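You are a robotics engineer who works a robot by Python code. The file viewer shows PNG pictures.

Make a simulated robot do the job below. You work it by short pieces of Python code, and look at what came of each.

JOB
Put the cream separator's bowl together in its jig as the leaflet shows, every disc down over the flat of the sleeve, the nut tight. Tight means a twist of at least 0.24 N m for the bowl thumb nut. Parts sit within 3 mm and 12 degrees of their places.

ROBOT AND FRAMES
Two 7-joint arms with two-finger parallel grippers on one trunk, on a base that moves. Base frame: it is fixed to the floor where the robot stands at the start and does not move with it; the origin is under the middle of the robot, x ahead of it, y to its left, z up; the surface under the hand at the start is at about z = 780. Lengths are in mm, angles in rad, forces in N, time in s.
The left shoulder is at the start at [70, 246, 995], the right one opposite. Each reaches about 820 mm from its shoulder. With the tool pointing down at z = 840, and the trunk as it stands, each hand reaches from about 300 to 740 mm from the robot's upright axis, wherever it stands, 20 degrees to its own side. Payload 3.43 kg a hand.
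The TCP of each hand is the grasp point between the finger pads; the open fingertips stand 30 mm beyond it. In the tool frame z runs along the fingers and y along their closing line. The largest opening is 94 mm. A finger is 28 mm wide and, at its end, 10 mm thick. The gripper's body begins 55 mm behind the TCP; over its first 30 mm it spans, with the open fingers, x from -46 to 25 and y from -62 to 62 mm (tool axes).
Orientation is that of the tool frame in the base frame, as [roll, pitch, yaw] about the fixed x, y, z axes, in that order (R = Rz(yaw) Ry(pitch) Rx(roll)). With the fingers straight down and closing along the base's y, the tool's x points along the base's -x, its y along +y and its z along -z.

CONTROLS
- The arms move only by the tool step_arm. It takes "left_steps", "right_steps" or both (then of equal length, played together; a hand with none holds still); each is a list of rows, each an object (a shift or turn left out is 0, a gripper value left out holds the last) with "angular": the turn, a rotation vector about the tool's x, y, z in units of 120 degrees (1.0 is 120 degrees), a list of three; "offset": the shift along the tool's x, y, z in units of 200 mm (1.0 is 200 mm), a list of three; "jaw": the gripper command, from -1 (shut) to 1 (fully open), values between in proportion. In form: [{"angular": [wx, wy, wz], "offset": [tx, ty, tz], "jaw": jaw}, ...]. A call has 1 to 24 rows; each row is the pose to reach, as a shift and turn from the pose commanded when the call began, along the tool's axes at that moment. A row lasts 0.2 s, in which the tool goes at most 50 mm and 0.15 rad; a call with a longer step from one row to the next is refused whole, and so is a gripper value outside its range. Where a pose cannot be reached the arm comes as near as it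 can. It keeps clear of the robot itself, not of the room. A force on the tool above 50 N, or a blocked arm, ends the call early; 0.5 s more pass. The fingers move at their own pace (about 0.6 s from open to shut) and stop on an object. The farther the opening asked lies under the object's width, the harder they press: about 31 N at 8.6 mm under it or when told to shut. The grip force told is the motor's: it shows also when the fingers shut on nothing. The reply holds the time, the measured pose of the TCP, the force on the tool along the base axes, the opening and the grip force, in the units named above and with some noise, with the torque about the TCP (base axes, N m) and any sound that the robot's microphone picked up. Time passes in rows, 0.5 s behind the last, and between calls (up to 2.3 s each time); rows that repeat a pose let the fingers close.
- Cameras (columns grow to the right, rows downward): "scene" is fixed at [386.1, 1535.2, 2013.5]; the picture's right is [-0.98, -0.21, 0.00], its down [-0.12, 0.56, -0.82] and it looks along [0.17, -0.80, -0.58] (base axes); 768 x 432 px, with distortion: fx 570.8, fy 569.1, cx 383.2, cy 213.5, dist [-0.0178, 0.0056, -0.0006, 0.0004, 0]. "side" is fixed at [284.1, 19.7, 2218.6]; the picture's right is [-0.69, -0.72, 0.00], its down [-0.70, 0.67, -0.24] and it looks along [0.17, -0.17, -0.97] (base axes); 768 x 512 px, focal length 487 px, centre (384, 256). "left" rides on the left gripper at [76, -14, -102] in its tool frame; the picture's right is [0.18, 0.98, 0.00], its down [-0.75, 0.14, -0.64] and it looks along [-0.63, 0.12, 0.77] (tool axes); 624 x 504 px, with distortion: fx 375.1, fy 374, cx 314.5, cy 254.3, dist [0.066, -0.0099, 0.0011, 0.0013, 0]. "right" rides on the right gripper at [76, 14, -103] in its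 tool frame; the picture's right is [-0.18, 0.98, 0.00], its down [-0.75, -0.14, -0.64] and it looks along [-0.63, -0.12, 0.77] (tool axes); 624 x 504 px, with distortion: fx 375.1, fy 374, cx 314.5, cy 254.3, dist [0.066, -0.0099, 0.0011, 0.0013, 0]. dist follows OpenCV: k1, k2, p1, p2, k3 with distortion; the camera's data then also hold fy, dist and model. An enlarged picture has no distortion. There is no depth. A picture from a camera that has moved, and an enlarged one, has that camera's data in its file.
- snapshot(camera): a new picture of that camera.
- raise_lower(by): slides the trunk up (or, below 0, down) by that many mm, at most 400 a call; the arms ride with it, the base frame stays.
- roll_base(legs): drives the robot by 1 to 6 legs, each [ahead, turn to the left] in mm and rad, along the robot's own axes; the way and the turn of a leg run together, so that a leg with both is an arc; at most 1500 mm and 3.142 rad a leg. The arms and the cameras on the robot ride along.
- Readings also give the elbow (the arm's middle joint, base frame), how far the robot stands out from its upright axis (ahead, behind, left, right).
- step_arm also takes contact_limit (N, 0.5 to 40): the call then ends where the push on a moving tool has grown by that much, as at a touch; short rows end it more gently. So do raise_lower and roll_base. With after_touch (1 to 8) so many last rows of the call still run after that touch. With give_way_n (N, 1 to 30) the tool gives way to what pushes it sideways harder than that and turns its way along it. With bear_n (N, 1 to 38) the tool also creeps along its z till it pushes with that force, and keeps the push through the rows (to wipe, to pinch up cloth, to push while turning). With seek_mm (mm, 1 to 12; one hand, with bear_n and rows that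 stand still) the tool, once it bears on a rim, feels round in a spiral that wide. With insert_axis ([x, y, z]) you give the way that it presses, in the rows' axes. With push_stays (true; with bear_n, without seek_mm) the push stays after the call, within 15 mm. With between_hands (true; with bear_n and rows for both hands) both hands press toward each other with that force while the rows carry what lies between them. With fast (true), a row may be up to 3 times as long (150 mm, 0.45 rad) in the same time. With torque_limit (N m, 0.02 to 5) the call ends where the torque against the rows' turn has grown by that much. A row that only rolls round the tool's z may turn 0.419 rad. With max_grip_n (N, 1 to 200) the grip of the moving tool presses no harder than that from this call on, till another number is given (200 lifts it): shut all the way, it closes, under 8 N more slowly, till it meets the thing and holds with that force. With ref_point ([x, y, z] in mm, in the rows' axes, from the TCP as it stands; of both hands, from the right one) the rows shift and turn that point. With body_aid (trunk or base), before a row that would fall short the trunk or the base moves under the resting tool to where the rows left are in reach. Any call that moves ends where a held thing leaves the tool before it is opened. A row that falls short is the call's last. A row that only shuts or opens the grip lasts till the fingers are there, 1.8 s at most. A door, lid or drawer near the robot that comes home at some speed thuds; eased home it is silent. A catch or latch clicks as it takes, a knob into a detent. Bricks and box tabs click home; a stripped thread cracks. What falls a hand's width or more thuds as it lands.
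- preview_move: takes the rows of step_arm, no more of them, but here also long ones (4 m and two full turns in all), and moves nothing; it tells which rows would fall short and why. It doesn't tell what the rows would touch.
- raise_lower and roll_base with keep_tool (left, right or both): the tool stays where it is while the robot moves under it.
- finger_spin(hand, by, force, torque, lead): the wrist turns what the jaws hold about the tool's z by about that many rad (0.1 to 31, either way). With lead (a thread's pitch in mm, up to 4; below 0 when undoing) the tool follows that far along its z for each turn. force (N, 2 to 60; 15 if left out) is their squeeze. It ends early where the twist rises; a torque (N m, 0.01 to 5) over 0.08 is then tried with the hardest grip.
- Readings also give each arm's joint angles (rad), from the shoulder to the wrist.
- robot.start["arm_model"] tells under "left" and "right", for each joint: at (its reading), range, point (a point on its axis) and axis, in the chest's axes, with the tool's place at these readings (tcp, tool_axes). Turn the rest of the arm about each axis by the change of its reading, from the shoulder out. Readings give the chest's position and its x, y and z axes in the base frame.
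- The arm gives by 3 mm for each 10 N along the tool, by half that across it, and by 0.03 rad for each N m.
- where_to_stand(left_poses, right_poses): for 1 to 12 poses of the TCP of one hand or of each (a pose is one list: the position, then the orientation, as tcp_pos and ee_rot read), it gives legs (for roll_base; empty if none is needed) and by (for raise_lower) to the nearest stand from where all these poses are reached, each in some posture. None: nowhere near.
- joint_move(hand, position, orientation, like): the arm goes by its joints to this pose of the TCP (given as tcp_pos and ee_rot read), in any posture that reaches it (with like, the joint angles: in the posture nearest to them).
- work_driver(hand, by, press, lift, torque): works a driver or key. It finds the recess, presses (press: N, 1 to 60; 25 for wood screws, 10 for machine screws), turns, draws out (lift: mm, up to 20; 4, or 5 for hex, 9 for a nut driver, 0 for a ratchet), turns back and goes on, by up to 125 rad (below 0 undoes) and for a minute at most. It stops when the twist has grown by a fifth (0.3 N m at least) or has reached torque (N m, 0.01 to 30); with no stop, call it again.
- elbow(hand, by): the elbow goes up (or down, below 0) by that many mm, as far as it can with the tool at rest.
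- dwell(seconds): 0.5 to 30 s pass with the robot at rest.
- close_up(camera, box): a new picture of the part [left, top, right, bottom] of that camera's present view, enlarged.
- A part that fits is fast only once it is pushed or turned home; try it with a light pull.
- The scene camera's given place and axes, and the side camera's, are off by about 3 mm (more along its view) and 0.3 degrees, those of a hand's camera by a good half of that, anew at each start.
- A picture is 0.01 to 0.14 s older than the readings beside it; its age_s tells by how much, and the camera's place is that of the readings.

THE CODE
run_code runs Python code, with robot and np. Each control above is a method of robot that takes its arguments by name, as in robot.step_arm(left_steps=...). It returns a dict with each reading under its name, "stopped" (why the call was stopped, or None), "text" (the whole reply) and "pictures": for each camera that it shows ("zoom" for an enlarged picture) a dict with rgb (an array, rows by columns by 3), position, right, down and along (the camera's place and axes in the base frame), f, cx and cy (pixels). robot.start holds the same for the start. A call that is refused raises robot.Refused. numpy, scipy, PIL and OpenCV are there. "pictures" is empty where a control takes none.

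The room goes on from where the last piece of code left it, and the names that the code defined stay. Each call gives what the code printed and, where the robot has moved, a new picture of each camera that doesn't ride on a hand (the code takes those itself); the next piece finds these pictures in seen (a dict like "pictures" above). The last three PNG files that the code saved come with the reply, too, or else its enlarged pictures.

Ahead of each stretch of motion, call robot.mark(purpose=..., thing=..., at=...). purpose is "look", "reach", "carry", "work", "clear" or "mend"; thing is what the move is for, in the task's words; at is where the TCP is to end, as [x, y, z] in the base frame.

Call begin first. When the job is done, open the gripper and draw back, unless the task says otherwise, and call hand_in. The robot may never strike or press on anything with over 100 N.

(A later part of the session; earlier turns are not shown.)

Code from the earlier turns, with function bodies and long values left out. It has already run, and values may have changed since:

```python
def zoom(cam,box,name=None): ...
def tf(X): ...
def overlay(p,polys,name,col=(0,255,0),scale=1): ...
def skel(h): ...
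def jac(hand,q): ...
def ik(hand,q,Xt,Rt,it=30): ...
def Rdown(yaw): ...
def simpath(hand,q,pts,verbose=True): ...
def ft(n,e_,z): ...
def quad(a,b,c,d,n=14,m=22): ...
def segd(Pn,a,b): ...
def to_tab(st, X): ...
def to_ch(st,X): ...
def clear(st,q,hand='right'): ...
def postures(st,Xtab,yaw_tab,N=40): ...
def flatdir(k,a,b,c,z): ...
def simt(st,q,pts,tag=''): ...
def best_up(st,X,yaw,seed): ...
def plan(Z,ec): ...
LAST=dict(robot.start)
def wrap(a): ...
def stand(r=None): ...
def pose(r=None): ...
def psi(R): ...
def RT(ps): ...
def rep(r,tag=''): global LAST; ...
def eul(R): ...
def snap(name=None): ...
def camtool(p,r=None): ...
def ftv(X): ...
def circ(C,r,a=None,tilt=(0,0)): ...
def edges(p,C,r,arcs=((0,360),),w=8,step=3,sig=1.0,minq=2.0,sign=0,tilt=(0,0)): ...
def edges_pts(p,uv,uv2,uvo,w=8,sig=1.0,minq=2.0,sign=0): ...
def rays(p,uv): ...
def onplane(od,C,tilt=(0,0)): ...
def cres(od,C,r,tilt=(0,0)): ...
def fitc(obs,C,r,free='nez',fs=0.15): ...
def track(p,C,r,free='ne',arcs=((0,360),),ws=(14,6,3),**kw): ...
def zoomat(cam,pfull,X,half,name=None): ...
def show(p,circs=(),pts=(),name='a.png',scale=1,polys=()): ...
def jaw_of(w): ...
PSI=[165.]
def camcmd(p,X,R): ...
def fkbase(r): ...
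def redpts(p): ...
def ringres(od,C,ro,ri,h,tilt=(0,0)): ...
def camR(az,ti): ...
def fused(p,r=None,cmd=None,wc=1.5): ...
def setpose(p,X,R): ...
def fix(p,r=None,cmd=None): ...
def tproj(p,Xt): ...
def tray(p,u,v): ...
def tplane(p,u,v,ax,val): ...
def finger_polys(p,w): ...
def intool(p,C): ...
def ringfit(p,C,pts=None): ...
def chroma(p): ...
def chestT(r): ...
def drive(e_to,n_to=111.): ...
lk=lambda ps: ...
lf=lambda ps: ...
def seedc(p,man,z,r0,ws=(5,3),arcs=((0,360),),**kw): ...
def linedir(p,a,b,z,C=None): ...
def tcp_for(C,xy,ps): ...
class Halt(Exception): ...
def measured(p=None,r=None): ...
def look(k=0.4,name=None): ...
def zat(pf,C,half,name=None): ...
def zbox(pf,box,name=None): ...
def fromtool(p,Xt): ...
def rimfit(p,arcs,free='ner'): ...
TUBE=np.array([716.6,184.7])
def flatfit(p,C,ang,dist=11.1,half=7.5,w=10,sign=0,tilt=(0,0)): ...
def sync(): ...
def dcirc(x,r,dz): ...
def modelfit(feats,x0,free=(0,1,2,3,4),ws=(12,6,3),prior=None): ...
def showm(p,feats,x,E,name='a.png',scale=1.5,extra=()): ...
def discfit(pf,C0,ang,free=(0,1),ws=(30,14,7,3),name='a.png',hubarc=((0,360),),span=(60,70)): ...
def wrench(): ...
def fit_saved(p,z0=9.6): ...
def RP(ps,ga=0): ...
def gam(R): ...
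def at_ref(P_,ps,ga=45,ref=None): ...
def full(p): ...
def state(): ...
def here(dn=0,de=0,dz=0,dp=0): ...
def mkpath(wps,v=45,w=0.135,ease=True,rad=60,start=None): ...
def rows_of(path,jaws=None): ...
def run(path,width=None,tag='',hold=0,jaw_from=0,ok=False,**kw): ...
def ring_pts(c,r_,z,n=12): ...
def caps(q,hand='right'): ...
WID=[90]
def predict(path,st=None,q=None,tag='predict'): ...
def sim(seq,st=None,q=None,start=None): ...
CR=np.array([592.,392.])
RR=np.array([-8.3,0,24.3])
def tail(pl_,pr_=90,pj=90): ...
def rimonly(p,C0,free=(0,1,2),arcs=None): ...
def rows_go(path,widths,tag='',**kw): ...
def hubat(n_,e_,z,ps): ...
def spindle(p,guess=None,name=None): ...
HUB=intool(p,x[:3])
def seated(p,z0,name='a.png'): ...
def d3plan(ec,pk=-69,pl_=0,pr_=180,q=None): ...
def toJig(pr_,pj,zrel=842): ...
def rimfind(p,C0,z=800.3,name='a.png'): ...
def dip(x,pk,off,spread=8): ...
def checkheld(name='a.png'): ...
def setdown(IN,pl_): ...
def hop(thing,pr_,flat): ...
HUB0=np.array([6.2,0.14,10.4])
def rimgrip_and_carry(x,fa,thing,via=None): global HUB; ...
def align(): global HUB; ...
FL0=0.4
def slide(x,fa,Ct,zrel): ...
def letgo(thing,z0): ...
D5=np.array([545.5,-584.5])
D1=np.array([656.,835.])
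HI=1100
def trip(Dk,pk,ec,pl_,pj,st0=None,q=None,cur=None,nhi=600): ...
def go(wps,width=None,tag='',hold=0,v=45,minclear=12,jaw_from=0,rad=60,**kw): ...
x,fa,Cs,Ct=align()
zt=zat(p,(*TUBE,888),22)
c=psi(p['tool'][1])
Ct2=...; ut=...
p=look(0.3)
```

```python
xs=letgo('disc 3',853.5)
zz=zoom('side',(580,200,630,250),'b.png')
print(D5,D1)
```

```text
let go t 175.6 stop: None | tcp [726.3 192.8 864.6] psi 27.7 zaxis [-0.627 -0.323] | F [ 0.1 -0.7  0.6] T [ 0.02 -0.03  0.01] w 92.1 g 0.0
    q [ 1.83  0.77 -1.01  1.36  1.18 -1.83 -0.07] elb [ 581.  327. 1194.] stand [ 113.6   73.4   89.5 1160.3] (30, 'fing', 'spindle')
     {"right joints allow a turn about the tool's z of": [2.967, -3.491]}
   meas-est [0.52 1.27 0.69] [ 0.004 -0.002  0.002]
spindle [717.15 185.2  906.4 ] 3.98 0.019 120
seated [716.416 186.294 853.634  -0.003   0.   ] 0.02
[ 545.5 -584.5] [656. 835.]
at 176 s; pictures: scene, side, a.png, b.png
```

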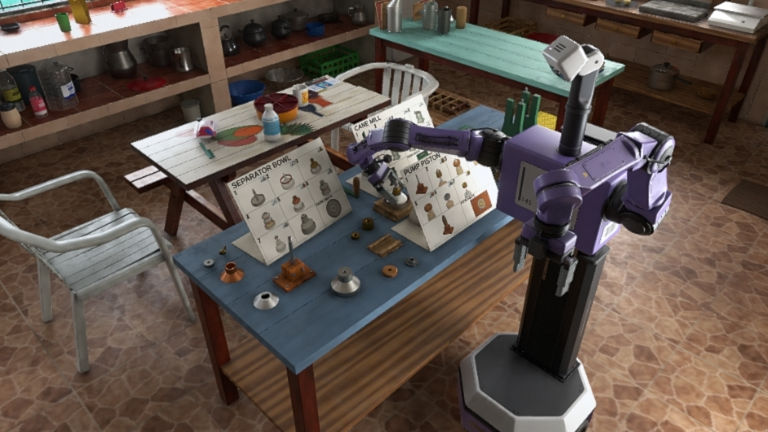

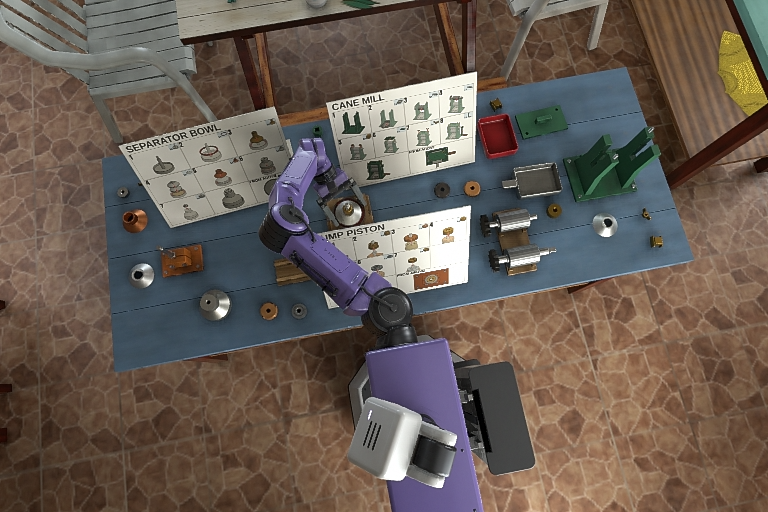

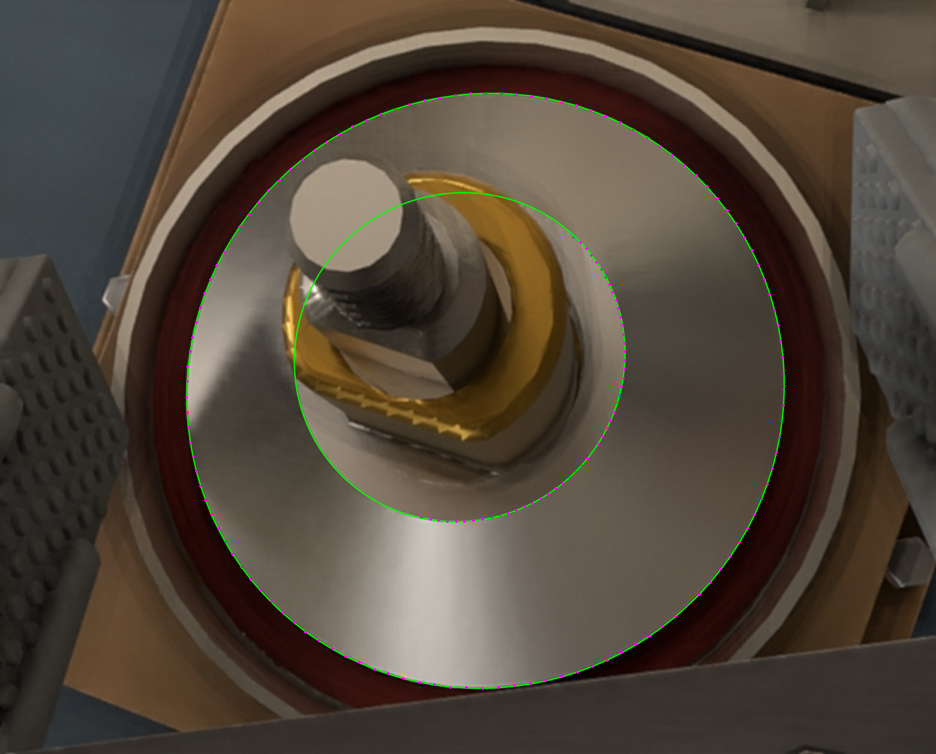

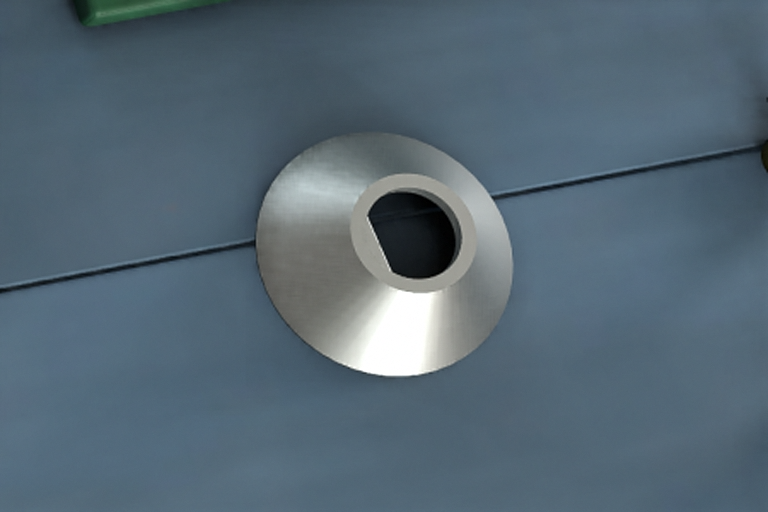

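```python
for pk_,ec,pl_ in [(119,-800,60),(119,-830,60),(121,-850,0),(119,-880,60)]:
    print('---',pk_,ec,pl_);trip(D5,pk_,ec,pl_,pk_-96)
```

```text
--- 119 -800 60
   out q [ 2.75 -0.4  -0.81  2.2   0.18 -1.4  -0.81] err 0.1 (-1, 'fing', 'spindle') rows 16 maxstep 0.26 min|j6| 1.4 elb z 247
   hover q [ 2.08 -0.25 -0.47  2.18  0.25 -0.73 -0.61] err 0.0 (64, 'fing', 'mill') rows 8 maxstep 0.14 min|j6| 0.73 elb z 117
   in q [ 1.99 -0.22 -0.46  2.12  0.25 -0.69 -0.59] err 0.0 (63, 'tool', 'roller') rows 1 maxstep 0.1 min|j6| 0.69 elb z 92
   up q [ 2.44  0.04 -0.92  1.54  1.07 -2.36  0.37] err 0.0 (62, 'body', 'mill') rows 12 maxstep 0.2 min|j6| 0.72 elb z 208
   place q [ 1.84  0.23 -0.68  1.41  0.99 -1.68  0.04] err 0.0 (74, 'fing', 'pump') rows 8 maxstep 0.15 min|j6| 1.68 elb z 51
   regrasp q [ 1.78  0.25 -0.65  1.37  0.99 -1.66  0.04] err 0.0 (95, 'body', 'hood') rows 1 maxstep 0.06 min|j6| 1.66 elb z 34
   jig q [ 1.99  0.87 -1.02  1.36  1.03 -1.79  0.03] err 0.0 (1, 'fing2', 'spindle') rows 12 maxstep 0.13 min|j6| 1.68 elb z 54
--- 119 -830 60
   out q [ 2.67 -0.4  -0.81  2.1   0.27 -1.45 -0.8 ] err 0.0 (-1, 'fing', 'spindle') rows 16 maxstep 0.27 min|j6| 1.45 elb z 236
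   hover q [ 2.06 -0.27 -0.49  2.08  0.32 -0.83 -0.61] err 0.0 (64, 'fing', 'mill') rows 8 maxstep 0.13 min|j6| 0.83 elb z 110
   in q [ 1.97 -0.25 -0.48  2.02  0.33 -0.79 -0.59] err 0.0 (63, 'tool', 'roller') rows 1 maxstep 0.09 min|j6| 0.79 elb z 86
   up q [ 2.43  0.03 -0.93  1.54  1.08 -2.36  0.37] err 0.0 (57, 'body', 'mill') rows 12 maxstep 0.19 min|j6| 0.82 elb z 207
   place q [ 1.83  0.22 -0.69  1.41  1.   -1.69  0.03] err 0.0 (74, 'fing', 'pump') rows 8 maxstep 0.14 min|j6| 1.69 elb z 49
   regrasp q [ 1.77  0.24 -0.66  1.37  1.01 -1.67  0.03] err 0.0 (95, 'body', 'hood') rows 1 maxstep 0.06 min|j6| 1.67 elb z 32
   jig q [ 1.97  0.86 -1.02  1.36  1.05 -1.79  0.02] err 0.0 (1, 'fing2', 'spindle') rows 12 maxstep 0.13 min|j6| 1.69 elb z 52
--- 121 -850 0
   out q [ 2.64 -0.4  -0.8   2.05  0.29 -1.46 -0.81] err 0.0 (-1, 'fing', 'spindle') rows 16 maxstep 0.24 min|j6| 1.46 elb z 231
   hover q [ 2.05 -0.29 -0.49  2.03  0.34 -0.87 -0.61] err 0.0 (64, 'fing', 'mill') rows 8 maxstep 0.13 min|j6| 0.87 elb z 106
   in q [ 1.96 -0.27 -0.48  1.97  0.34 -0.83 -0.59] err 0.0 (64, 'tool', 'roller') rows 1 maxstep 0.09 min|j6| 0.83 elb z 83
   up q [ 2.65  0.22 -1.08  1.69  1.44 -2.29  1.11] err 0.0 (29, 'body', 'mill') rows 20 maxstep 0.17 min|j6| 0.86 elb z 238
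   place q [ 1.94  0.5  -0.76  1.56  1.5  -1.74  0.49] err 0.0 (43, 'body', 'pump') rows 8 maxstep 0.14 min|j6| 1.74 elb z 69
   regrasp q [ 1.88  0.52 -0.72  1.52  1.51 -1.71  0.48] err 0.0 (65, 'fore', 'pump') rows 1 maxstep 0.06 min|j6| 1.71 elb z 52
   jig q [ 1.87  0.81 -1.03  1.36  1.14 -1.82 -0.04] err 0.0 (1, 'fing2', 'spindle') rows 11 maxstep 0.14 min|j6| 1.74 elb z 40
--- 119 -880 60
   out q [ 2.53 -0.4  -0.85  1.93  0.41 -1.56 -0.79] err 0.0 (-1, 'fing', 'spindle') rows 16 maxstep 0.29 min|j6| 1.56 elb z 214
   hover q [ 2.   -0.3  -0.54  1.91  0.44 -1.   -0.6 ] err 0.0 (64, 'fing', 'mill') rows 8 maxstep 0.12 min|j6| 1.0 elb z 94
   in q [ 1.92 -0.28 -0.53  1.85  0.44 -0.97 -0.58] err 0.0 (63, 'tool', 'roller') rows 1 maxstep 0.08 min|j6| 0.97 elb z 72
   up q [ 2.41  0.02 -0.95  1.54  1.1  -2.37  0.35] err 0.0 (49, 'body', 'mill') rows 12 maxstep 0.17 min|j6| 1.0 elb z 204
   place q [ 1.82  0.2  -0.7   1.41  1.03 -1.7   0.02] err 0.0 (74, 'fing', 'pump') rows 8 maxstep 0.14 min|j6| 1.7 elb z 46
   regrasp q [ 1.76  0.22 -0.68  1.37  1.04 -1.68  0.02] err 0.0 (95, 'body', 'hood') rows 1 maxstep 0.06 min|j6| 1.68 elb z 29
   jig q [ 1.95  0.85 -1.02  1.36  1.08 -1.8   0.01] err 0.0 (1, 'fing2', 'spindle') rows 12 maxstep 0.13 min|j6| 1.7 elb z 49
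at 176 s; pictures: none, as the robot has not moved
```

```python
pk=119.;ec=-850;st0=stand();de=st0[1]-ec;ps0=PSI[0]
def outpath(Dk,pk,de,pout,nhi=600,hi=HI):
    return [at_ref((*TUBE,960),ps0),at_ref((690,(185+Dk[1]+de)/2,hi-20),(ps0+pout)/2),at_ref((nhi,Dk[1]+de,hi),pout)]
for pout,nhi in ((100,600),(90,600),(100,630),(119,640)):
    WID[0]=92;print('--',pout,nhi)
    sim([('out',outpath(D5,pk,de,pout,nhi)),('drive',ec),('hover',[at_ref((*D5,950),pk),at_ref((*D5,828),pk)]),('in',[at_ref((*D5,799),pk)])])
```

```text
-- 100 600
   out q [ 2.32 -0.4  -1.11  1.89  0.72 -1.78 -0.71] err 0.0 (33, 'fing2', 'pump') rows 14 maxstep 0.11 min|j6| 1.78 elb z 178
   hover q [ 2.02 -0.31 -0.53  2.01  0.42 -0.9  -0.65] err 0.0 (30, 'fing', 'mill') rows 8 maxstep 0.18 min|j6| 0.9 elb z 99
   in q [ 1.94 -0.29 -0.52  1.96  0.43 -0.87 -0.63] err 0.0 (34, 'fing', 'mill') rows 1 maxstep 0.09 min|j6| 0.87 elb z 76
-- 90 600
   out q [ 2.19 -0.36 -1.23  1.82  0.91 -1.95 -0.6 ] err 0.0 (35, 'fing', 'spindle') rows 13 maxstep 0.12 min|j6| 1.86 elb z 156
   hover q [ 2.02 -0.32 -0.53  2.01  0.44 -0.91 -0.66] err 0.0 (30, 'fing', 'mill') rows 8 maxstep 0.28 min|j6| 0.91 elb z 98
   in q [ 1.93 -0.3  -0.52  1.96  0.44 -0.87 -0.64] err 0.0 (34, 'fing', 'mill') rows 1 maxstep 0.09 min|j6| 0.87 elb z 75
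-- 100 630
   out q [ 2.17 -0.35 -1.25  1.82  0.8  -1.78 -0.83] err 0.0 (35, 'fing', 'spindle') rows 14 maxstep 0.11 min|j6| 1.78 elb z 152
   hover q [ 2.02 -0.32 -0.53  2.01  0.43 -0.91 -0.65] err 0.0 (20, 'fing', 'mill') rows 9 maxstep 0.29 min|j6| 0.91 elb z 98
   in q [ 1.93 -0.3  -0.52  1.96  0.44 -0.87 -0.64] err 0.0 (34, 'fing', 'mill') rows 1 maxstep 0.09 min|j6| 0.87 elb z 75
-- 119 640
   out q [ 2.4  -0.4  -1.05  1.96  0.46 -1.43 -1.03] err 0.0 (33, 'fing2', 'pump') rows 16 maxstep 0.17 min|j6| 1.43 elb z 194
   hover q [ 2.03 -0.31 -0.52  2.01  0.41 -0.9  -0.64] err 0.0 (18, 'fing', 'mill') rows 9 maxstep 0.12 min|j6| 0.9 elb z 100
   in q [ 1.94 -0.29 -0.51  1.96  0.42 -0.87 -0.62] err 0.0 (34, 'fing', 'mill') rows 1 maxstep 0.09 min|j6| 0.87 elb z 77
at 176 s; pictures: none, as the robot has not moved
```

```python
robot.mark(purpose='reach',thing='disc 4',at=ft(*at_ref((*D5,799),pk)[:3]).round().tolist())
WID[0]=92
go(outpath(D5,pk,de,93),width=0,jaw_from=5,tag='out')
drive(ec)
WID[0]=5
go([at_ref((*D5,950),pk),at_ref((*D5,828),pk)],tag='hover',rad=80)
p=look(0.4,'b.png');x=rimfind(p,D5)
```

```text
predict q [ 2.19 -0.38 -1.23  1.84  0.88 -1.91 -0.66] err 0.0 (34, 'fing2', 'pump') rows 13 maxstep 0.12 min|j6| 1.86 elb z 154
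out t 179.2 stop: None | tcp [ 598.5  350.3 1125.7] psi 93.2 zaxis [ 0.038 -0.713] | F [-0.1  1.4  0.1] T [-0.   -0.01 -0.04] w 0.0 g 24.5
    q [ 2.56 -0.17 -0.85  1.84  0.51 -1.86 -0.32] elb [ 336.  315. 1396.] stand [ 113.4   73.3   89.5 1163. ] (80, 'fing', 'pump')
     {"right joints allow a turn about the tool's z of": [1.047, -3.316]}
drive t 184.3 stop: None | tcp [ 591.1 -588.4 1123.6] psi 93.2 zaxis [ 0.037 -0.713] | F [0.3 0.1 0.8] T [-0.04  0.01  0.05] w 0.0 g 23.6
    q [ 2.56 -0.17 -0.85  1.84  0.51 -1.86 -0.32] elb [ 328. -625. 1393.] stand [ 104.3 -866.6   89.5 1162.7] (80, 'fing', 'mill')
   predict q [ 2.05 -0.19 -0.47  1.94  0.24 -0.94 -0.5 ] err 0.0 (61, 'body', 'mill') rows 8 maxstep 0.19 min|j6| 0.94 elb z 109
hover t 186.4 stop: None | tcp [ 540.2 -577.6  851.7] psi 119.1 zaxis [ 0.338 -0.626] | F [ 0.2 -0.6  0.4] T [ 0.02  0.   -0.01] w 0.0 g 24.7
    q [ 2.08 -0.13 -0.44  1.94  0.15 -0.95 -0.43] elb [ 325. -533. 1278.] stand [ 105.8 -866.    89.5 1161.7] (73, 'body', 'mill')
     {"right joints allow a turn about the tool's z of": [1.222, -3.84]}
   meas-est [ 0.16 -2.98 -1.08] [-0.004  0.006 -0.003]
rim [ 547.03 -582.77  801.75] 0.018 55 in tool [-29.66  -2.87  42.88]
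at 186 s; pictures: scene, side, b.png, a.png
```

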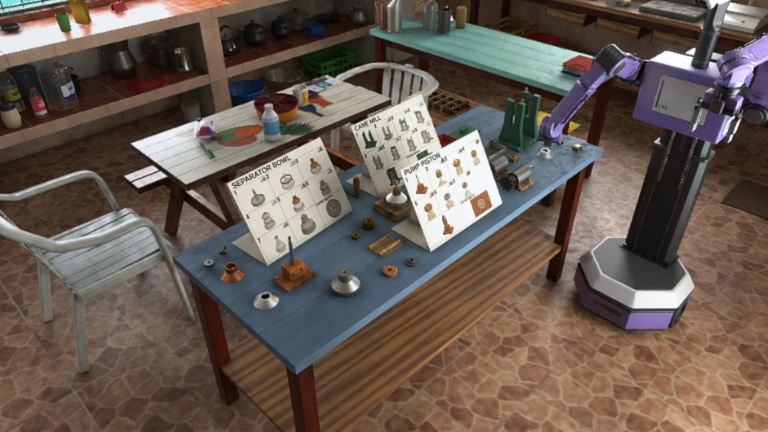

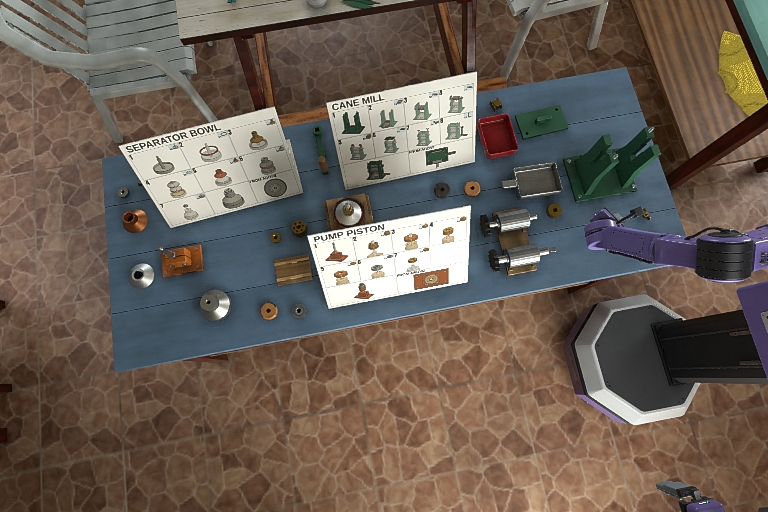

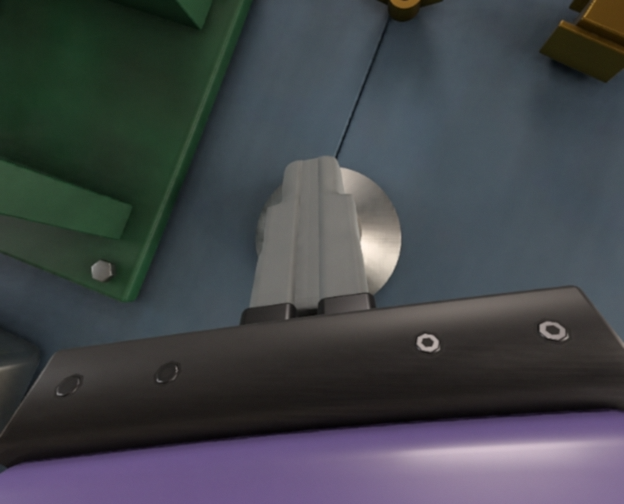

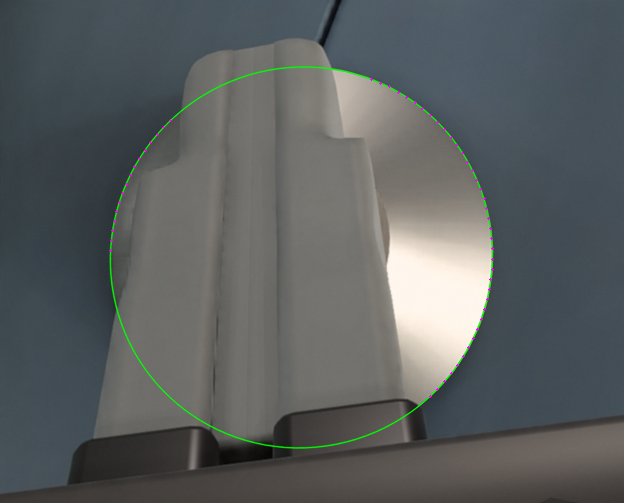

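```python
dip(x,pk,0,spread=12)
assert 7<LAST['right_width']<10.8
robot.mark(purpose='carry',thing='disc 4',at=ft(*at_ref((*CR,813.5),60)[:3]).round().tolist())
run([here(dz=d) for d in (3,9,18,26)],tag='lift')
IN=checkheld();print(IN)
```

```text
predict q [ 1.99 -0.12 -0.42  1.88  0.15 -0.91 -0.41] err 0.0 (61, 'tool', 'roller') rows 5 maxstep 0.03 min|j6| 0.91 elb z 93
dip t 188.1 stop: None | tcp [ 540.8 -574.7  824.9] psi 119.5 zaxis [ 0.345 -0.624] | F [ 0.4 -0.4 -0.3] T [0.03 0.01 0.01] w 0.0 g 24.0
    q [ 1.99 -0.12 -0.42  1.88  0.15 -0.92 -0.41] elb [ 333. -524. 1256.] stand [ 105.8 -865.9   89.5 1161.7] (61, 'tool', 'roller')
     {"right joints allow a turn about the tool's z of": [1.571, -3.84]}
spread t 189.1 stop: None | tcp [ 540.7 -574.8  824.9] psi 119.1 zaxis [ 0.347 -0.619] | F [-0.4  0.4 -0.5] T [-0.02  0.03  0.02] w 9.6 g 0.1
    q [ 1.99 -0.12 -0.42  1.88  0.15 -0.91 -0.41] elb [ 332. -523. 1253.] stand [ 105.6 -866.    89.5 1161.7] (61, 'tool', 'roller')
     {'left_mean force': [0.09, -0.08, 0.22], 'right_mean force': [-0.04, -0.03, 0.36], "right joints allow a turn about the tool's z of": [1.571, -3.84]}
lift t 190.5 stop: None | tcp [ 539.  -574.2  851.4] psi 119.1 zaxis [ 0.349 -0.618] | F [-0.5  0.2  0.4] T [-0.03 -0.01  0.03] w 9.6 g 0.2
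    q [ 2.07 -0.14 -0.43  1.93  0.15 -0.94 -0.42] elb [ 327. -532. 1279.] stand [ 105.8 -865.9   89.5 1161.7] (74, 'body', 'mill')
     {"right joints allow a turn about the tool's z of": [1.396, -3.84]}
   meas-est [-1.24 -1.4   0.66] [-0.003 -0.002  0.004]
rim [ 546.72 -584.09  827.03] 0.019 53 in tool [-8.4   0.44 25.5 ]
[-8.402  0.436 25.496]
at 191 s; pictures: scene, side, a.png
```

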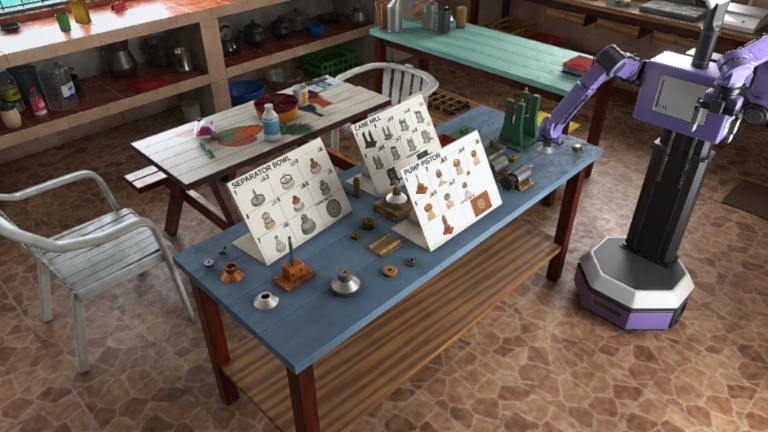

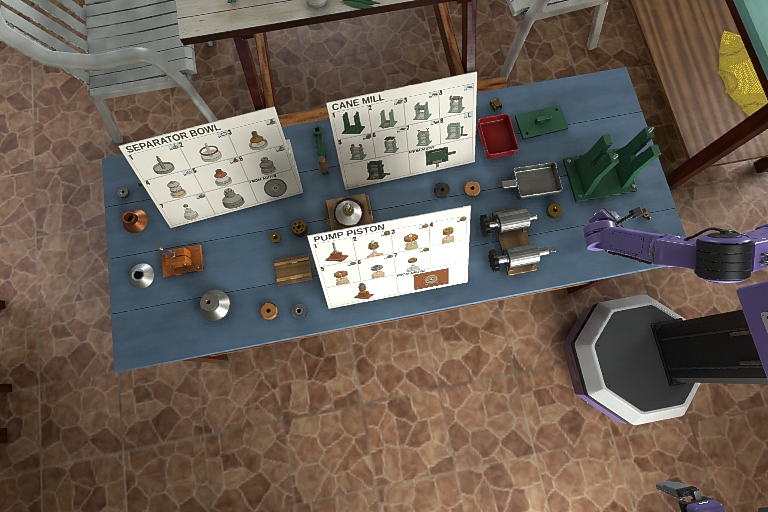

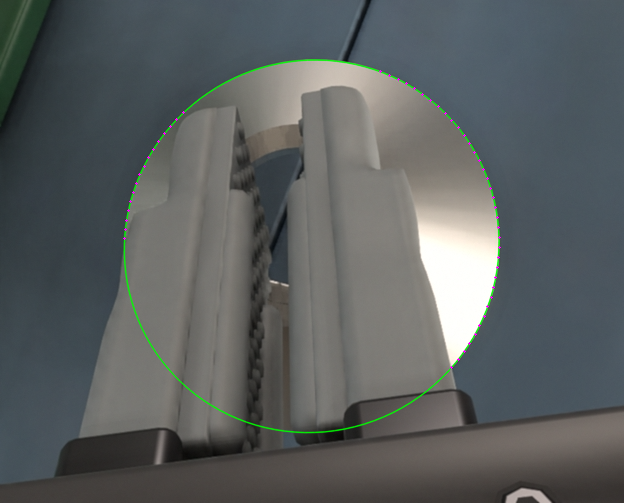

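```python
WID[0]=20
e0=stand()[1];pl_=60
sim([('up',[at_ref((*x[:2],950),pk),at_ref((CR[0],CR[1]-(80-e0),HI),pl_)]),('drive',80),('place',[at_ref((*CR,821),pl_,ref=IN)])])
go([at_ref((*x[:2],950),pk),at_ref((CR[0],CR[1]-(80-e0),HI),pl_)],tag='up')
drive(80)
go([at_ref((*CR,821),pl_,ref=IN)],tag='over cradle')
IN=checkheld();print(IN)
```

```text
up q [ 2.47  0.1  -0.87  1.52  1.01 -2.35  0.41] err 0.0 (50, 'body', 'mill') rows 12 maxstep 0.17 min|j6| 0.98 elb z 213
   place q [ 1.88  0.3  -0.62  1.39  0.88 -1.67  0.08] err 0.0 (74, 'fing', 'pump') rows 8 maxstep 0.15 min|j6| 1.67 elb z 59
   predict q [ 2.47  0.1  -0.87  1.52  1.01 -2.35  0.41] err 0.0 (50, 'body', 'mill') rows 12 maxstep 0.17 min|j6| 0.98 elb z 213
up t 193.4 stop: None | tcp [ 597.9 -542.9 1125.9] psi 60.5 zaxis [-0.352 -0.613] | F [-1.1 -0.9  0.7] T [ 0.03 -0.03 -0.03] w 9.6 g 0.1
    q [ 2.48  0.11 -0.87  1.51  1.   -2.35  0.42] elb [ 405. -610. 1376.] stand [ 104.3 -867.    89.5 1162.9] (89, 'fing', 'mill')
     {"right joints allow a turn about the tool's z of": [2.793, -4.363]}
drive t 198.4 stop: None | tcp [ 600.3  405.8 1127. ] psi 60.9 zaxis [-0.35  -0.618] | F [ 0.6 -0.2 -0.1] T [-0.01  0.01  0.02] w 9.6 g 0.0
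    q [ 2.48  0.11 -0.87  1.51  1.   -2.35  0.42] elb [ 408.  340. 1378.] stand [ 109.8   79.3   90.  1162.8] (101, 'fing', 'pump')
   predict q [ 1.89  0.31 -0.62  1.4   0.87 -1.65  0.08] err 0.0 (78, 'fing', 'pump') rows 8 maxstep 0.15 min|j6| 1.65 elb z 61
over cradle t 200.6 stop: None | tcp [596.6 402.  844.5] psi 60.3 zaxis [-0.354 -0.616] | F [-0.4  0.2  0.9] T [ 0.03  0.02 -0.01] w 9.6 g 0.0
    q [ 1.88  0.3  -0.61  1.4   0.87 -1.65  0.08] elb [ 460.  416. 1224.] stand [ 110.3   79.1   89.9 1162.6] (107, 'body', 'hood')
     {"right joints allow a turn about the tool's z of": [2.967, -4.014]}
   meas-est [-1.76 -0.94 -1.01] [-0.001  0.005  0.003]
rim [592.08 391.48 821.54] 0.027 51 in tool [-7.93 -0.21 24.81]
[-7.927 -0.211 24.811]
at 201 s; pictures: scene, side, a.png
```

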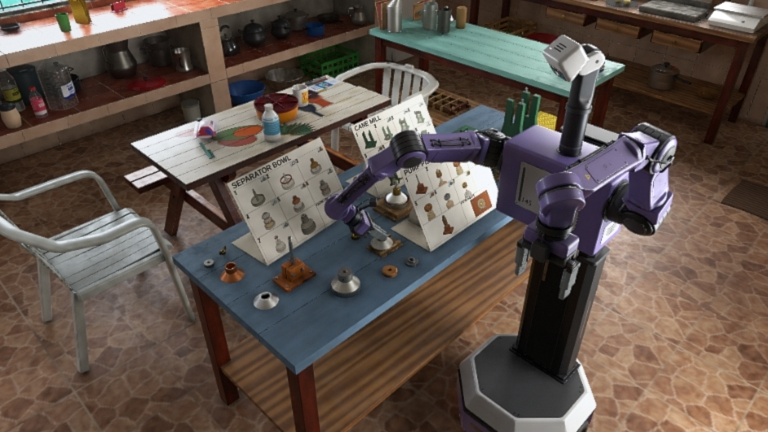

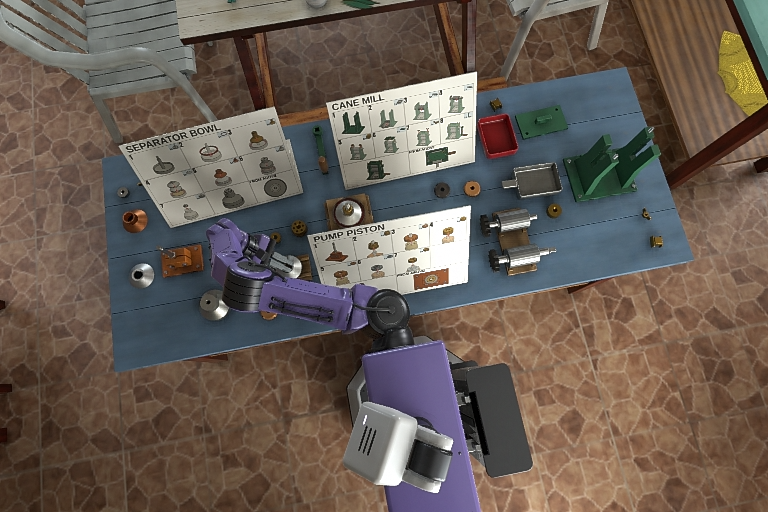

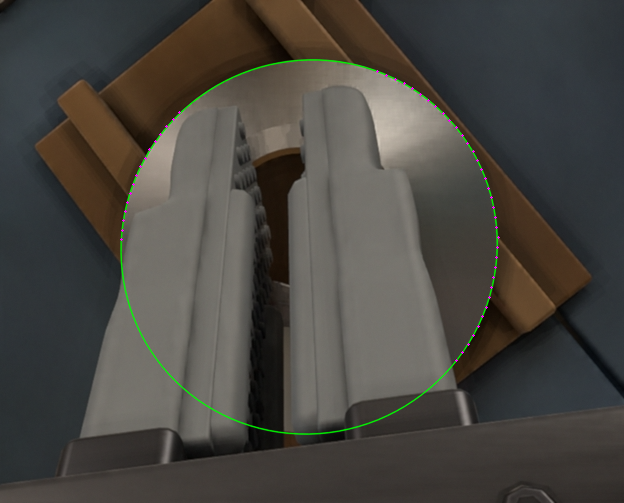

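```python
setdown(IN,60)
x,fa=hop('disc 4',60,37)
```

```text
predict q [ 1.86  0.31 -0.61  1.39  0.87 -1.64  0.08] err 0.0 (104, 'body', 'hood') rows 5 maxstep 0.01 min|j6| 1.64 elb z 55
set t 201.9 stop: stopped in row 4 (right hand): the force on the tool changed by as much as was asked; the commanded pose now lies on the row's line, as far along as the tool got | tcp [596.7 402.2 840.6] psi 60.4 zaxis [-0.357 -0.614] | F [0.9 0.  0.8] T [-0.01  0.04  0.01] w 9.6 g 0.0
    q [ 1.87  0.31 -0.61  1.4   0.87 -1.65  0.08] elb [ 462.  412. 1221.] stand [ 110.2   79.2   89.9 1162.6] (106, 'body', 'hood')
     {"right joints allow a turn about the tool's z of": [2.967, -4.014], 'stopped in row 4 (right hand)': "the force on the tool changed by as much as was asked; the commanded pose now lies on the row's line, as far along as the tool got"}
hub z 816.8903342269422
hop t 204.1 stop: None | tcp [596.6 402.3 854.8] psi 60.4 zaxis [-0.354 -0.614] | F [ 0.1 -0.2  0.1] T [0.02 0.04 0.  ] w 90.3 g 0.0
    q [ 1.92  0.3  -0.62  1.43  0.86 -1.66  0.08] elb [ 457.  414. 1233.] stand [ 110.3   79.3   89.9 1162.6] (106, 'cam', 'pump')
     {'left_mean force': [0.0, -0.11, -0.11], 'right_mean force': [0.35, -0.19, -0.04], "right joints allow a turn about the tool's z of": [2.967, -4.014]}
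   meas-est [-0.83  0.09 -0.26] [0.001 0.003 0.004]
disc [590.905 391.673 814.85   -0.003  -0.003] res 0.024 flat [35.83 10.92  0.  ] in tool [-19.47   0.45  36.41]
at 204 s; pictures: scene, side, a.png
```

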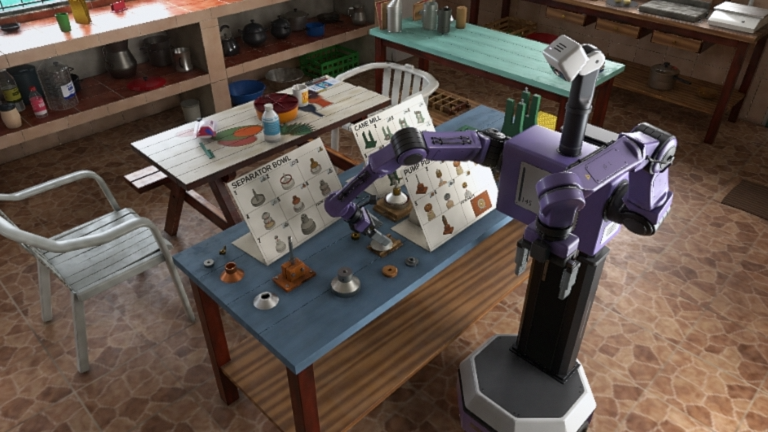

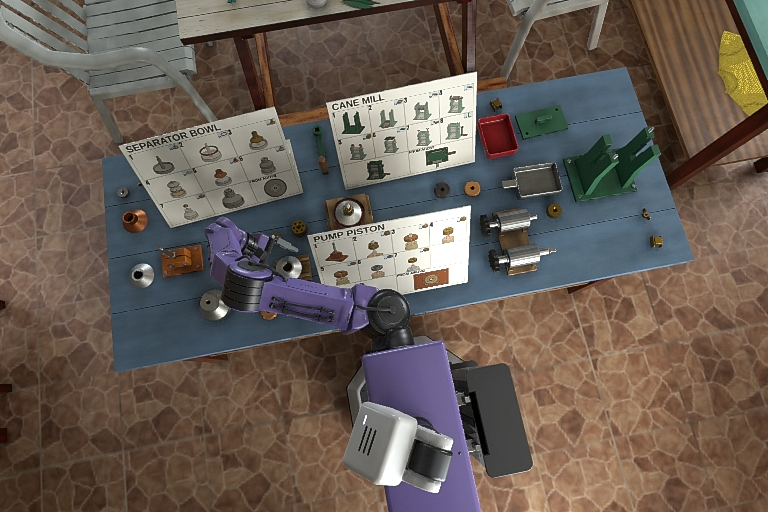

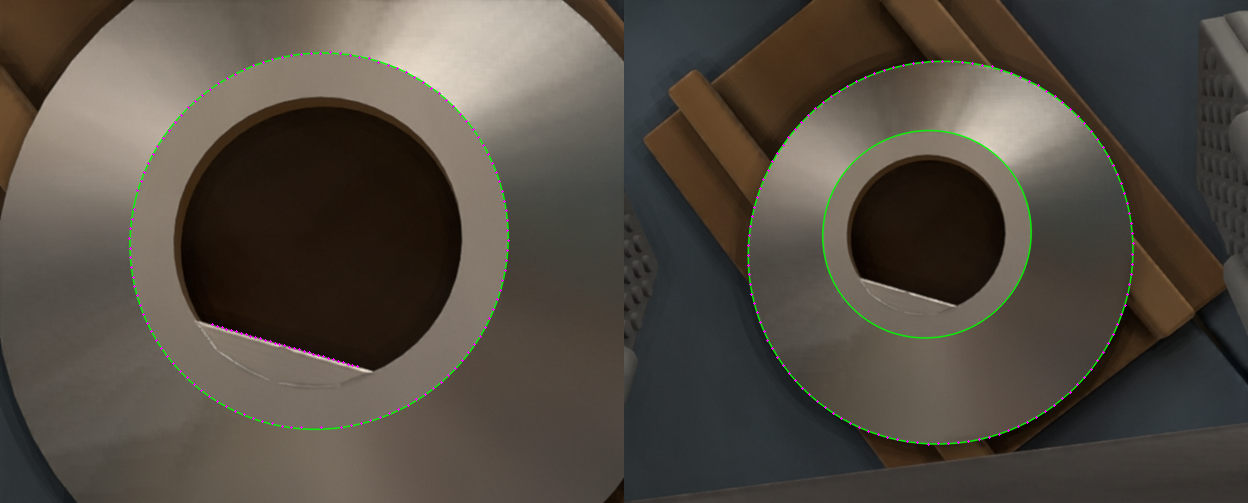

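```python
p=look(0.4);pw=zat(p,(*CR,800),70)
ps=PSI[0];polys=[]
for s in (1,-1):
    c0=x[:2]+s*38.55*lf(ps)
    polys.append(np.array([ft(*(c0+a*lk(ps)+s*b*lf(ps)),794.8) for a,b in ((-8,0),(8,0),(8,17),(-8,17),(-8,0))]))
im=show(pw,[((x[0],x[1],x[2]-20.2),38.55)],[],'a.png',scale=1.5,polys=polys)
```

```text
at 204 s; pictures: a.png
```

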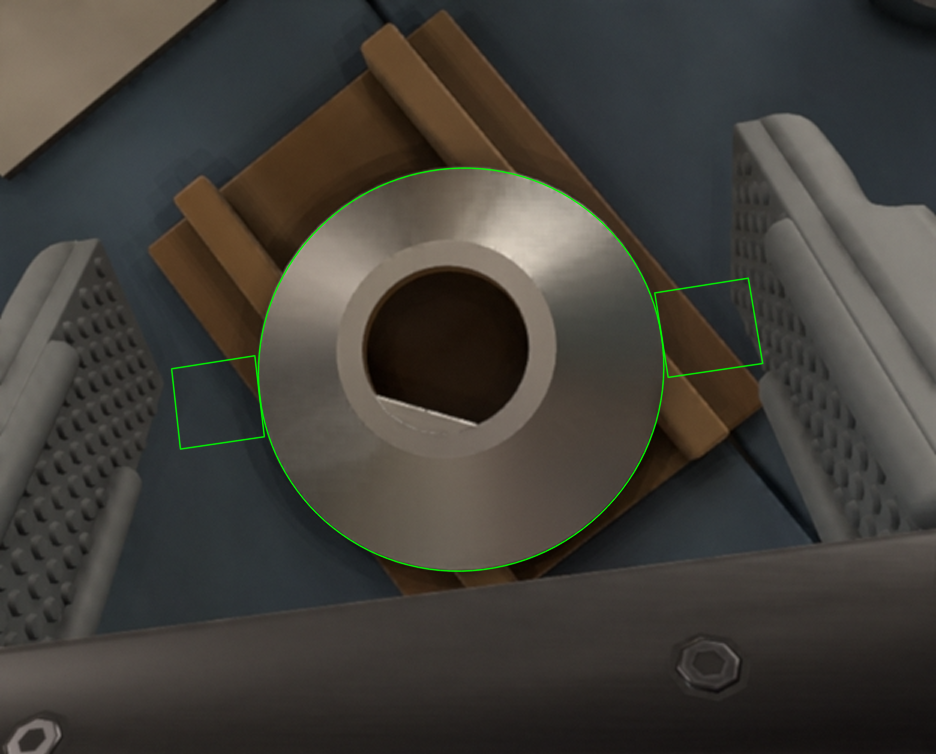

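```python
ps=74;polys=[]
for s in (1,-1):
    c0=x[:2]+s*38.55*lf(ps)
    polys.append(np.array([ft(*(c0+a*lk(ps)+s*b*lf(ps)),794.8) for a,b in ((-8,0),(8,0),(8,17),(-8,17),(-8,0))]))
im=show(pw,[((x[0],x[1],x[2]-20.2),38.55)],[],'a.png',scale=1.5,polys=polys)
```

```text
at 204 s; pictures: a.png
```

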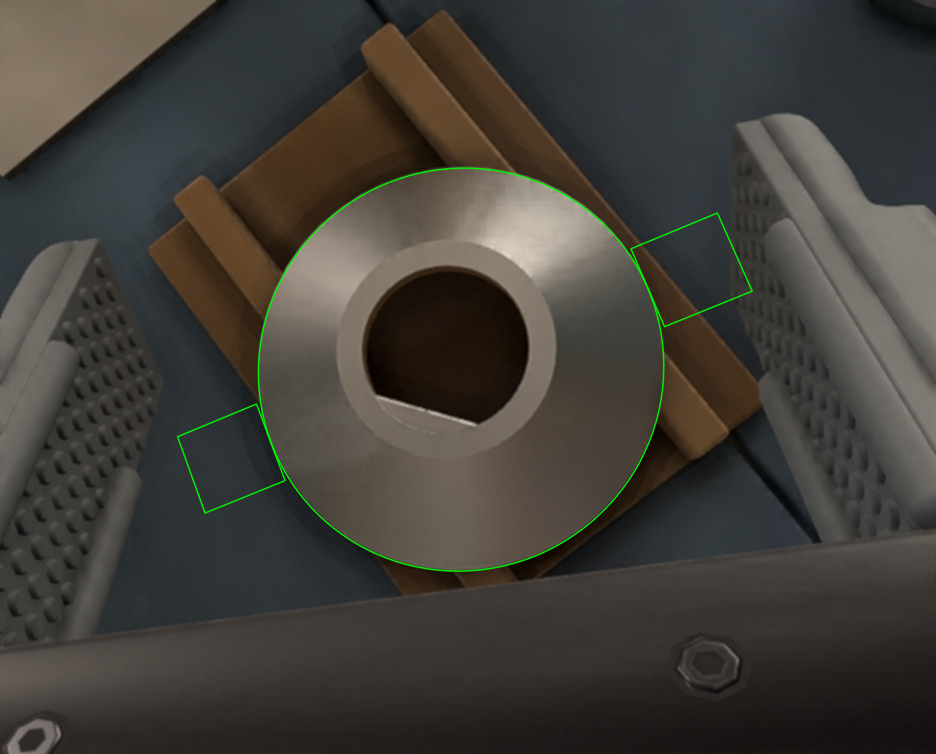

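```python
def rimgrip_and_carry(x,fa,thing,via=None,pr_=None):
    global HUB
    pr_=PSI[0] if pr_ is None else pr_;WID[0]=90
    go([at_ref((x[0],x[1],x[2]-20.2),pr_,ref=RR)],tag='down',v=18)
    pj=pr_+FL0-fa;pj=pj-360*round((pj-pr_)/360);HUB=HUB0.copy()
    robot.mark(purpose='carry',thing=thing,at=ft(*hubat(*TUBE,862,pj)[:3]).round().tolist())
    r=run([here()]*3,width=70,tag='grip');assert 75.5<r['right_width']<78.5
    WID[0]=77;pm=pr_+(pj-pr_)*(0.5 if via is None else via)
    go([hubat(x[0],x[1],870,pr_),hubat(640,392,925,pr_+(pm-pr_)*0.3),hubat(715,330,942,pm),hubat(*TUBE,942,pj),hubat(*TUBE,891,pj)],tag='to jig',rad=30,v=38)
rimgrip_and_carry(x,fa,'disc 4',pr_=74.)
x,fa,Cs,Ct=align()
p=look(0.5);zt=zat(p,(*TUBE,888),22);c=psi(p['tool'][1])
Ct2,rt,res,ut=track(zt,(Cs[0]-0.1,Cs[1]+0.2,875.6),13.6,'ne',arcs=((c+115,c+185),(c+240,c+280)),ws=(12,6,3),sign=0);print(Ct2,res,len(ut))
show(zt,[(Ct2,13.6),(Cs,3.94)],[ut],'b.png',scale=1.5);
```

```text
predict q [ 1.81  0.23 -0.58  1.4   0.76 -1.52 -0.08] err 0.0 (83, 'wrist', 'hood') rows 4 maxstep 0.07 min|j6| 1.52 elb z 42
down t 205.4 stop: None | tcp [594.7 403.  818.5] psi 74.0 zaxis [-0.195 -0.68 ] | F [-0.8  0.1  0.2] T [ 0.    0.   -0.04] w 90.3 g 0.0
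    q [ 1.82  0.23 -0.58  1.4   0.74 -1.52 -0.08] elb [ 437.  424. 1207.] stand [ 110.1   79.2   89.9 1162.6] (83, 'wrist', 'hood')
     {"right joints allow a turn about the tool's z of": [3.142, -3.84]}
grip t 206.6 stop: None | tcp [594.9 403.1 818.1] psi 74.2 zaxis [-0.193 -0.682] | F [ 0.2 -0.1  0.9] T [ 0.03 -0.01 -0.01] w 76.4 g 18.6
    q [ 1.81  0.23 -0.58  1.4   0.74 -1.52 -0.08] elb [ 438.  426. 1207.] stand [ 110.2   79.2   89.9 1162.6] (83, 'wrist', 'hood')
     {'left_mean force': [0.07, -0.11, -0.03], 'right_mean force': [0.02, 0.19, 0.16], "right joints allow a turn about the tool's z of": [3.142, -3.84]}
   predict q [ 2.1   0.78 -1.04  1.44  0.78 -1.66 -0.13] err 0.0 (25, 'fing', 'spindle') rows 13 maxstep 0.09 min|j6| 1.54 elb z 82
to jig t 209.8 stop: None | tcp [725.9 191.2 893.5] psi 39.1 zaxis [-0.552 -0.441] | F [0.2 0.2 0.4] T [ 0.01 -0.04 -0.03] w 76.4 g 18.8
    q [ 2.09  0.77 -1.05  1.44  0.8  -1.66 -0.15] elb [ 578.  322. 1243.] stand [ 110.7   79.3   89.9 1163. ] (28, 'fing2', 'spindle')
     {"right joints allow a turn about the tool's z of": [3.316, -3.316]}
   meas-est [-0.14 -0.68  0.31] [ 0.004 -0.002  0.004]
disc [716.892 184.628 891.492  -0.006  -0.004] res 0.017 flat [ 0.4  10.97  0.01] in tool [6.13 0.14 9.84]
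spindle [716.95 185.49 906.4 ] 3.96 0.019 120
tube [716.433 185.973 875.6  ] 0.021 26
[716.441 185.992 875.6  ] 0.021 35
at 210 s; pictures: scene, side, a.png, b.png
```

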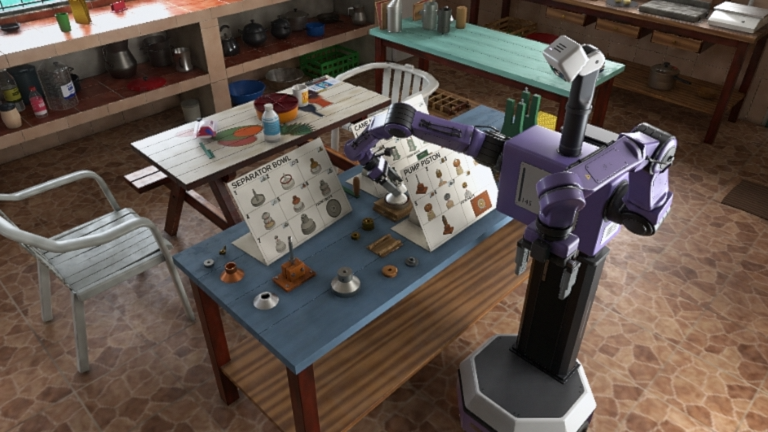

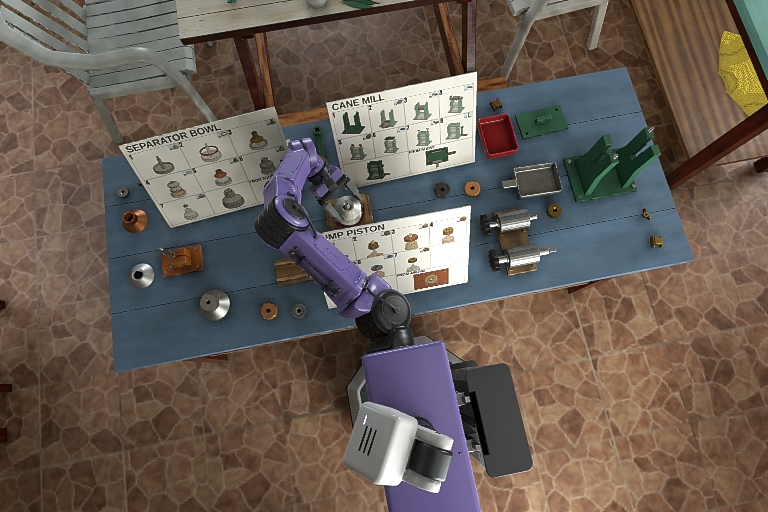

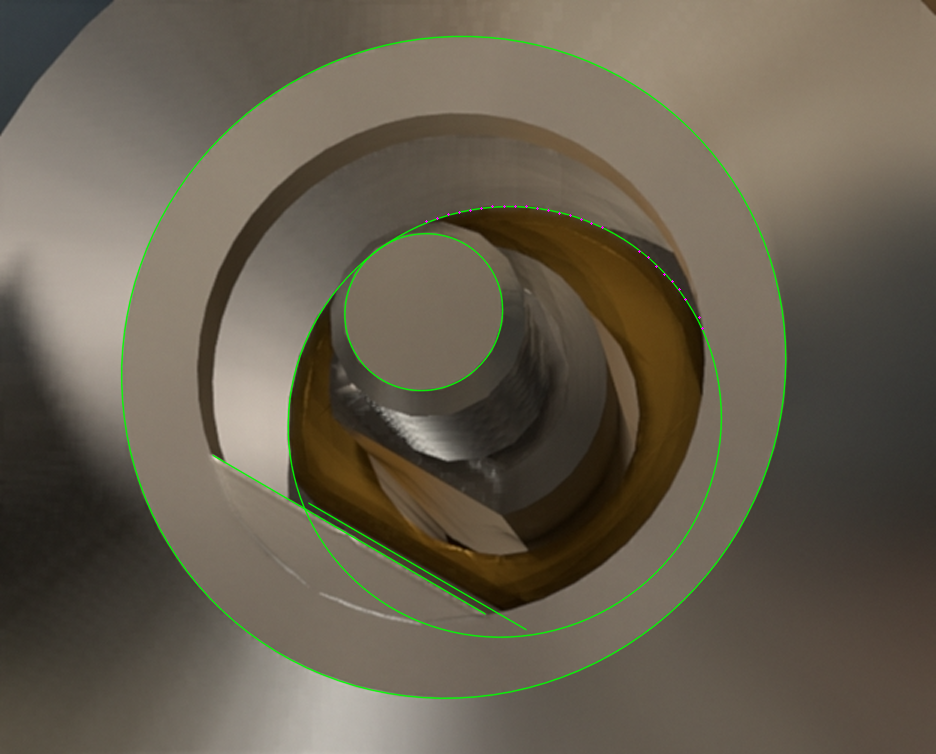

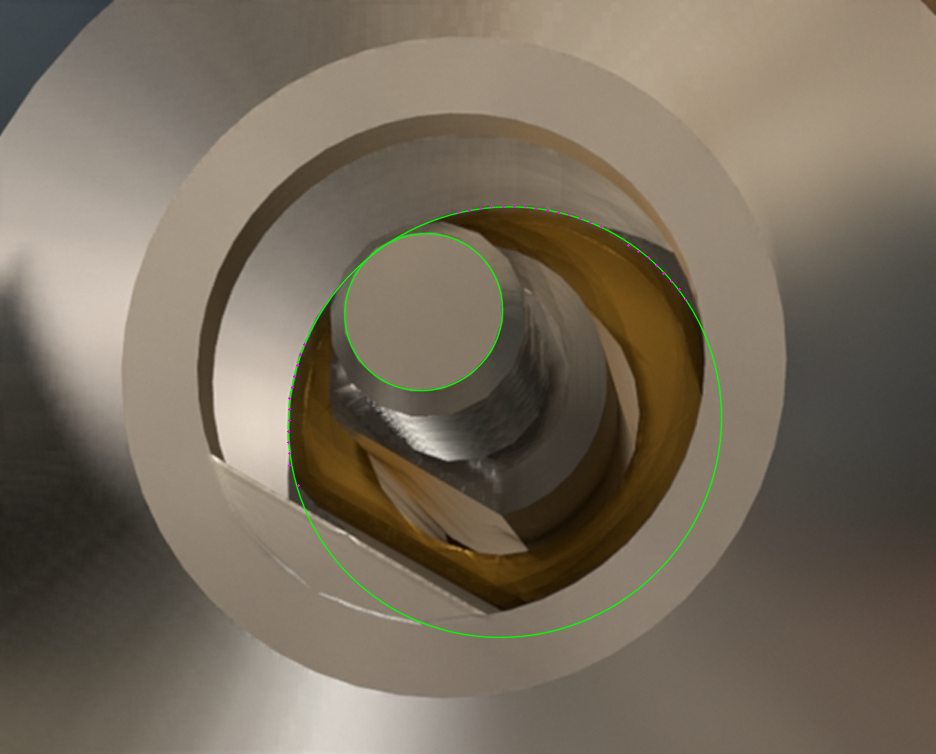

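```python
slide(x,fa,Ct2,863.5)
xs=letgo('disc 4',857.7)
zz=zoom('side',(100,170,230,330),'b.png')
```

```text
predict q [ 2.02  0.82 -0.96  1.4   0.78 -1.62 -0.13] err 0.0 (28, 'fing', 'spindle') rows 8 maxstep 0.01 min|j6| 1.62 elb z 63
slide t 211.8 stop: None | tcp [726.8 193.3 866.5] psi 38.6 zaxis [-0.548 -0.445] | F [-0.2  0.3 -0.5] T [-0.03 -0.01  0.02] w 76.4 g 18.8
    q [ 2.02  0.82 -0.96  1.4   0.78 -1.62 -0.13] elb [ 586.  318. 1226.] stand [ 110.9   79.4   89.9 1163. ] (32, 'fing', 'spindle')
     {"right joints allow a turn about the tool's z of": [3.316, -3.316]}
let go t 212.5 stop: None | tcp [727.  193.4 866.3] psi 38.6 zaxis [-0.548 -0.445] | F [-0.2 -0.5 -0.7] T [ 0.01  0.01 -0.03] w 92.3 g 0.1
    q [ 2.02  0.82 -0.96  1.4   0.78 -1.62 -0.13] elb [ 586.  318. 1226.] stand [ 110.9   79.4   89.9 1163. ] (32, 'fing', 'spindle')
     {'left_mean force': [-0.04, 0.16, -0.09], 'right_mean force': [-0.19, 0.09, -0.22], "right joints allow a turn about the tool's z of": [3.316, -3.316]}
   meas-est [1.33 0.55 0.07] [-0.004 -0.002  0.001]
spindle [716.69 185.14 906.4 ] 3.95 0.019 120
seated [716.523 186.055 857.2    -0.005   0.002] 0.019
at 213 s; pictures: scene, side, a.png, b.png
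```

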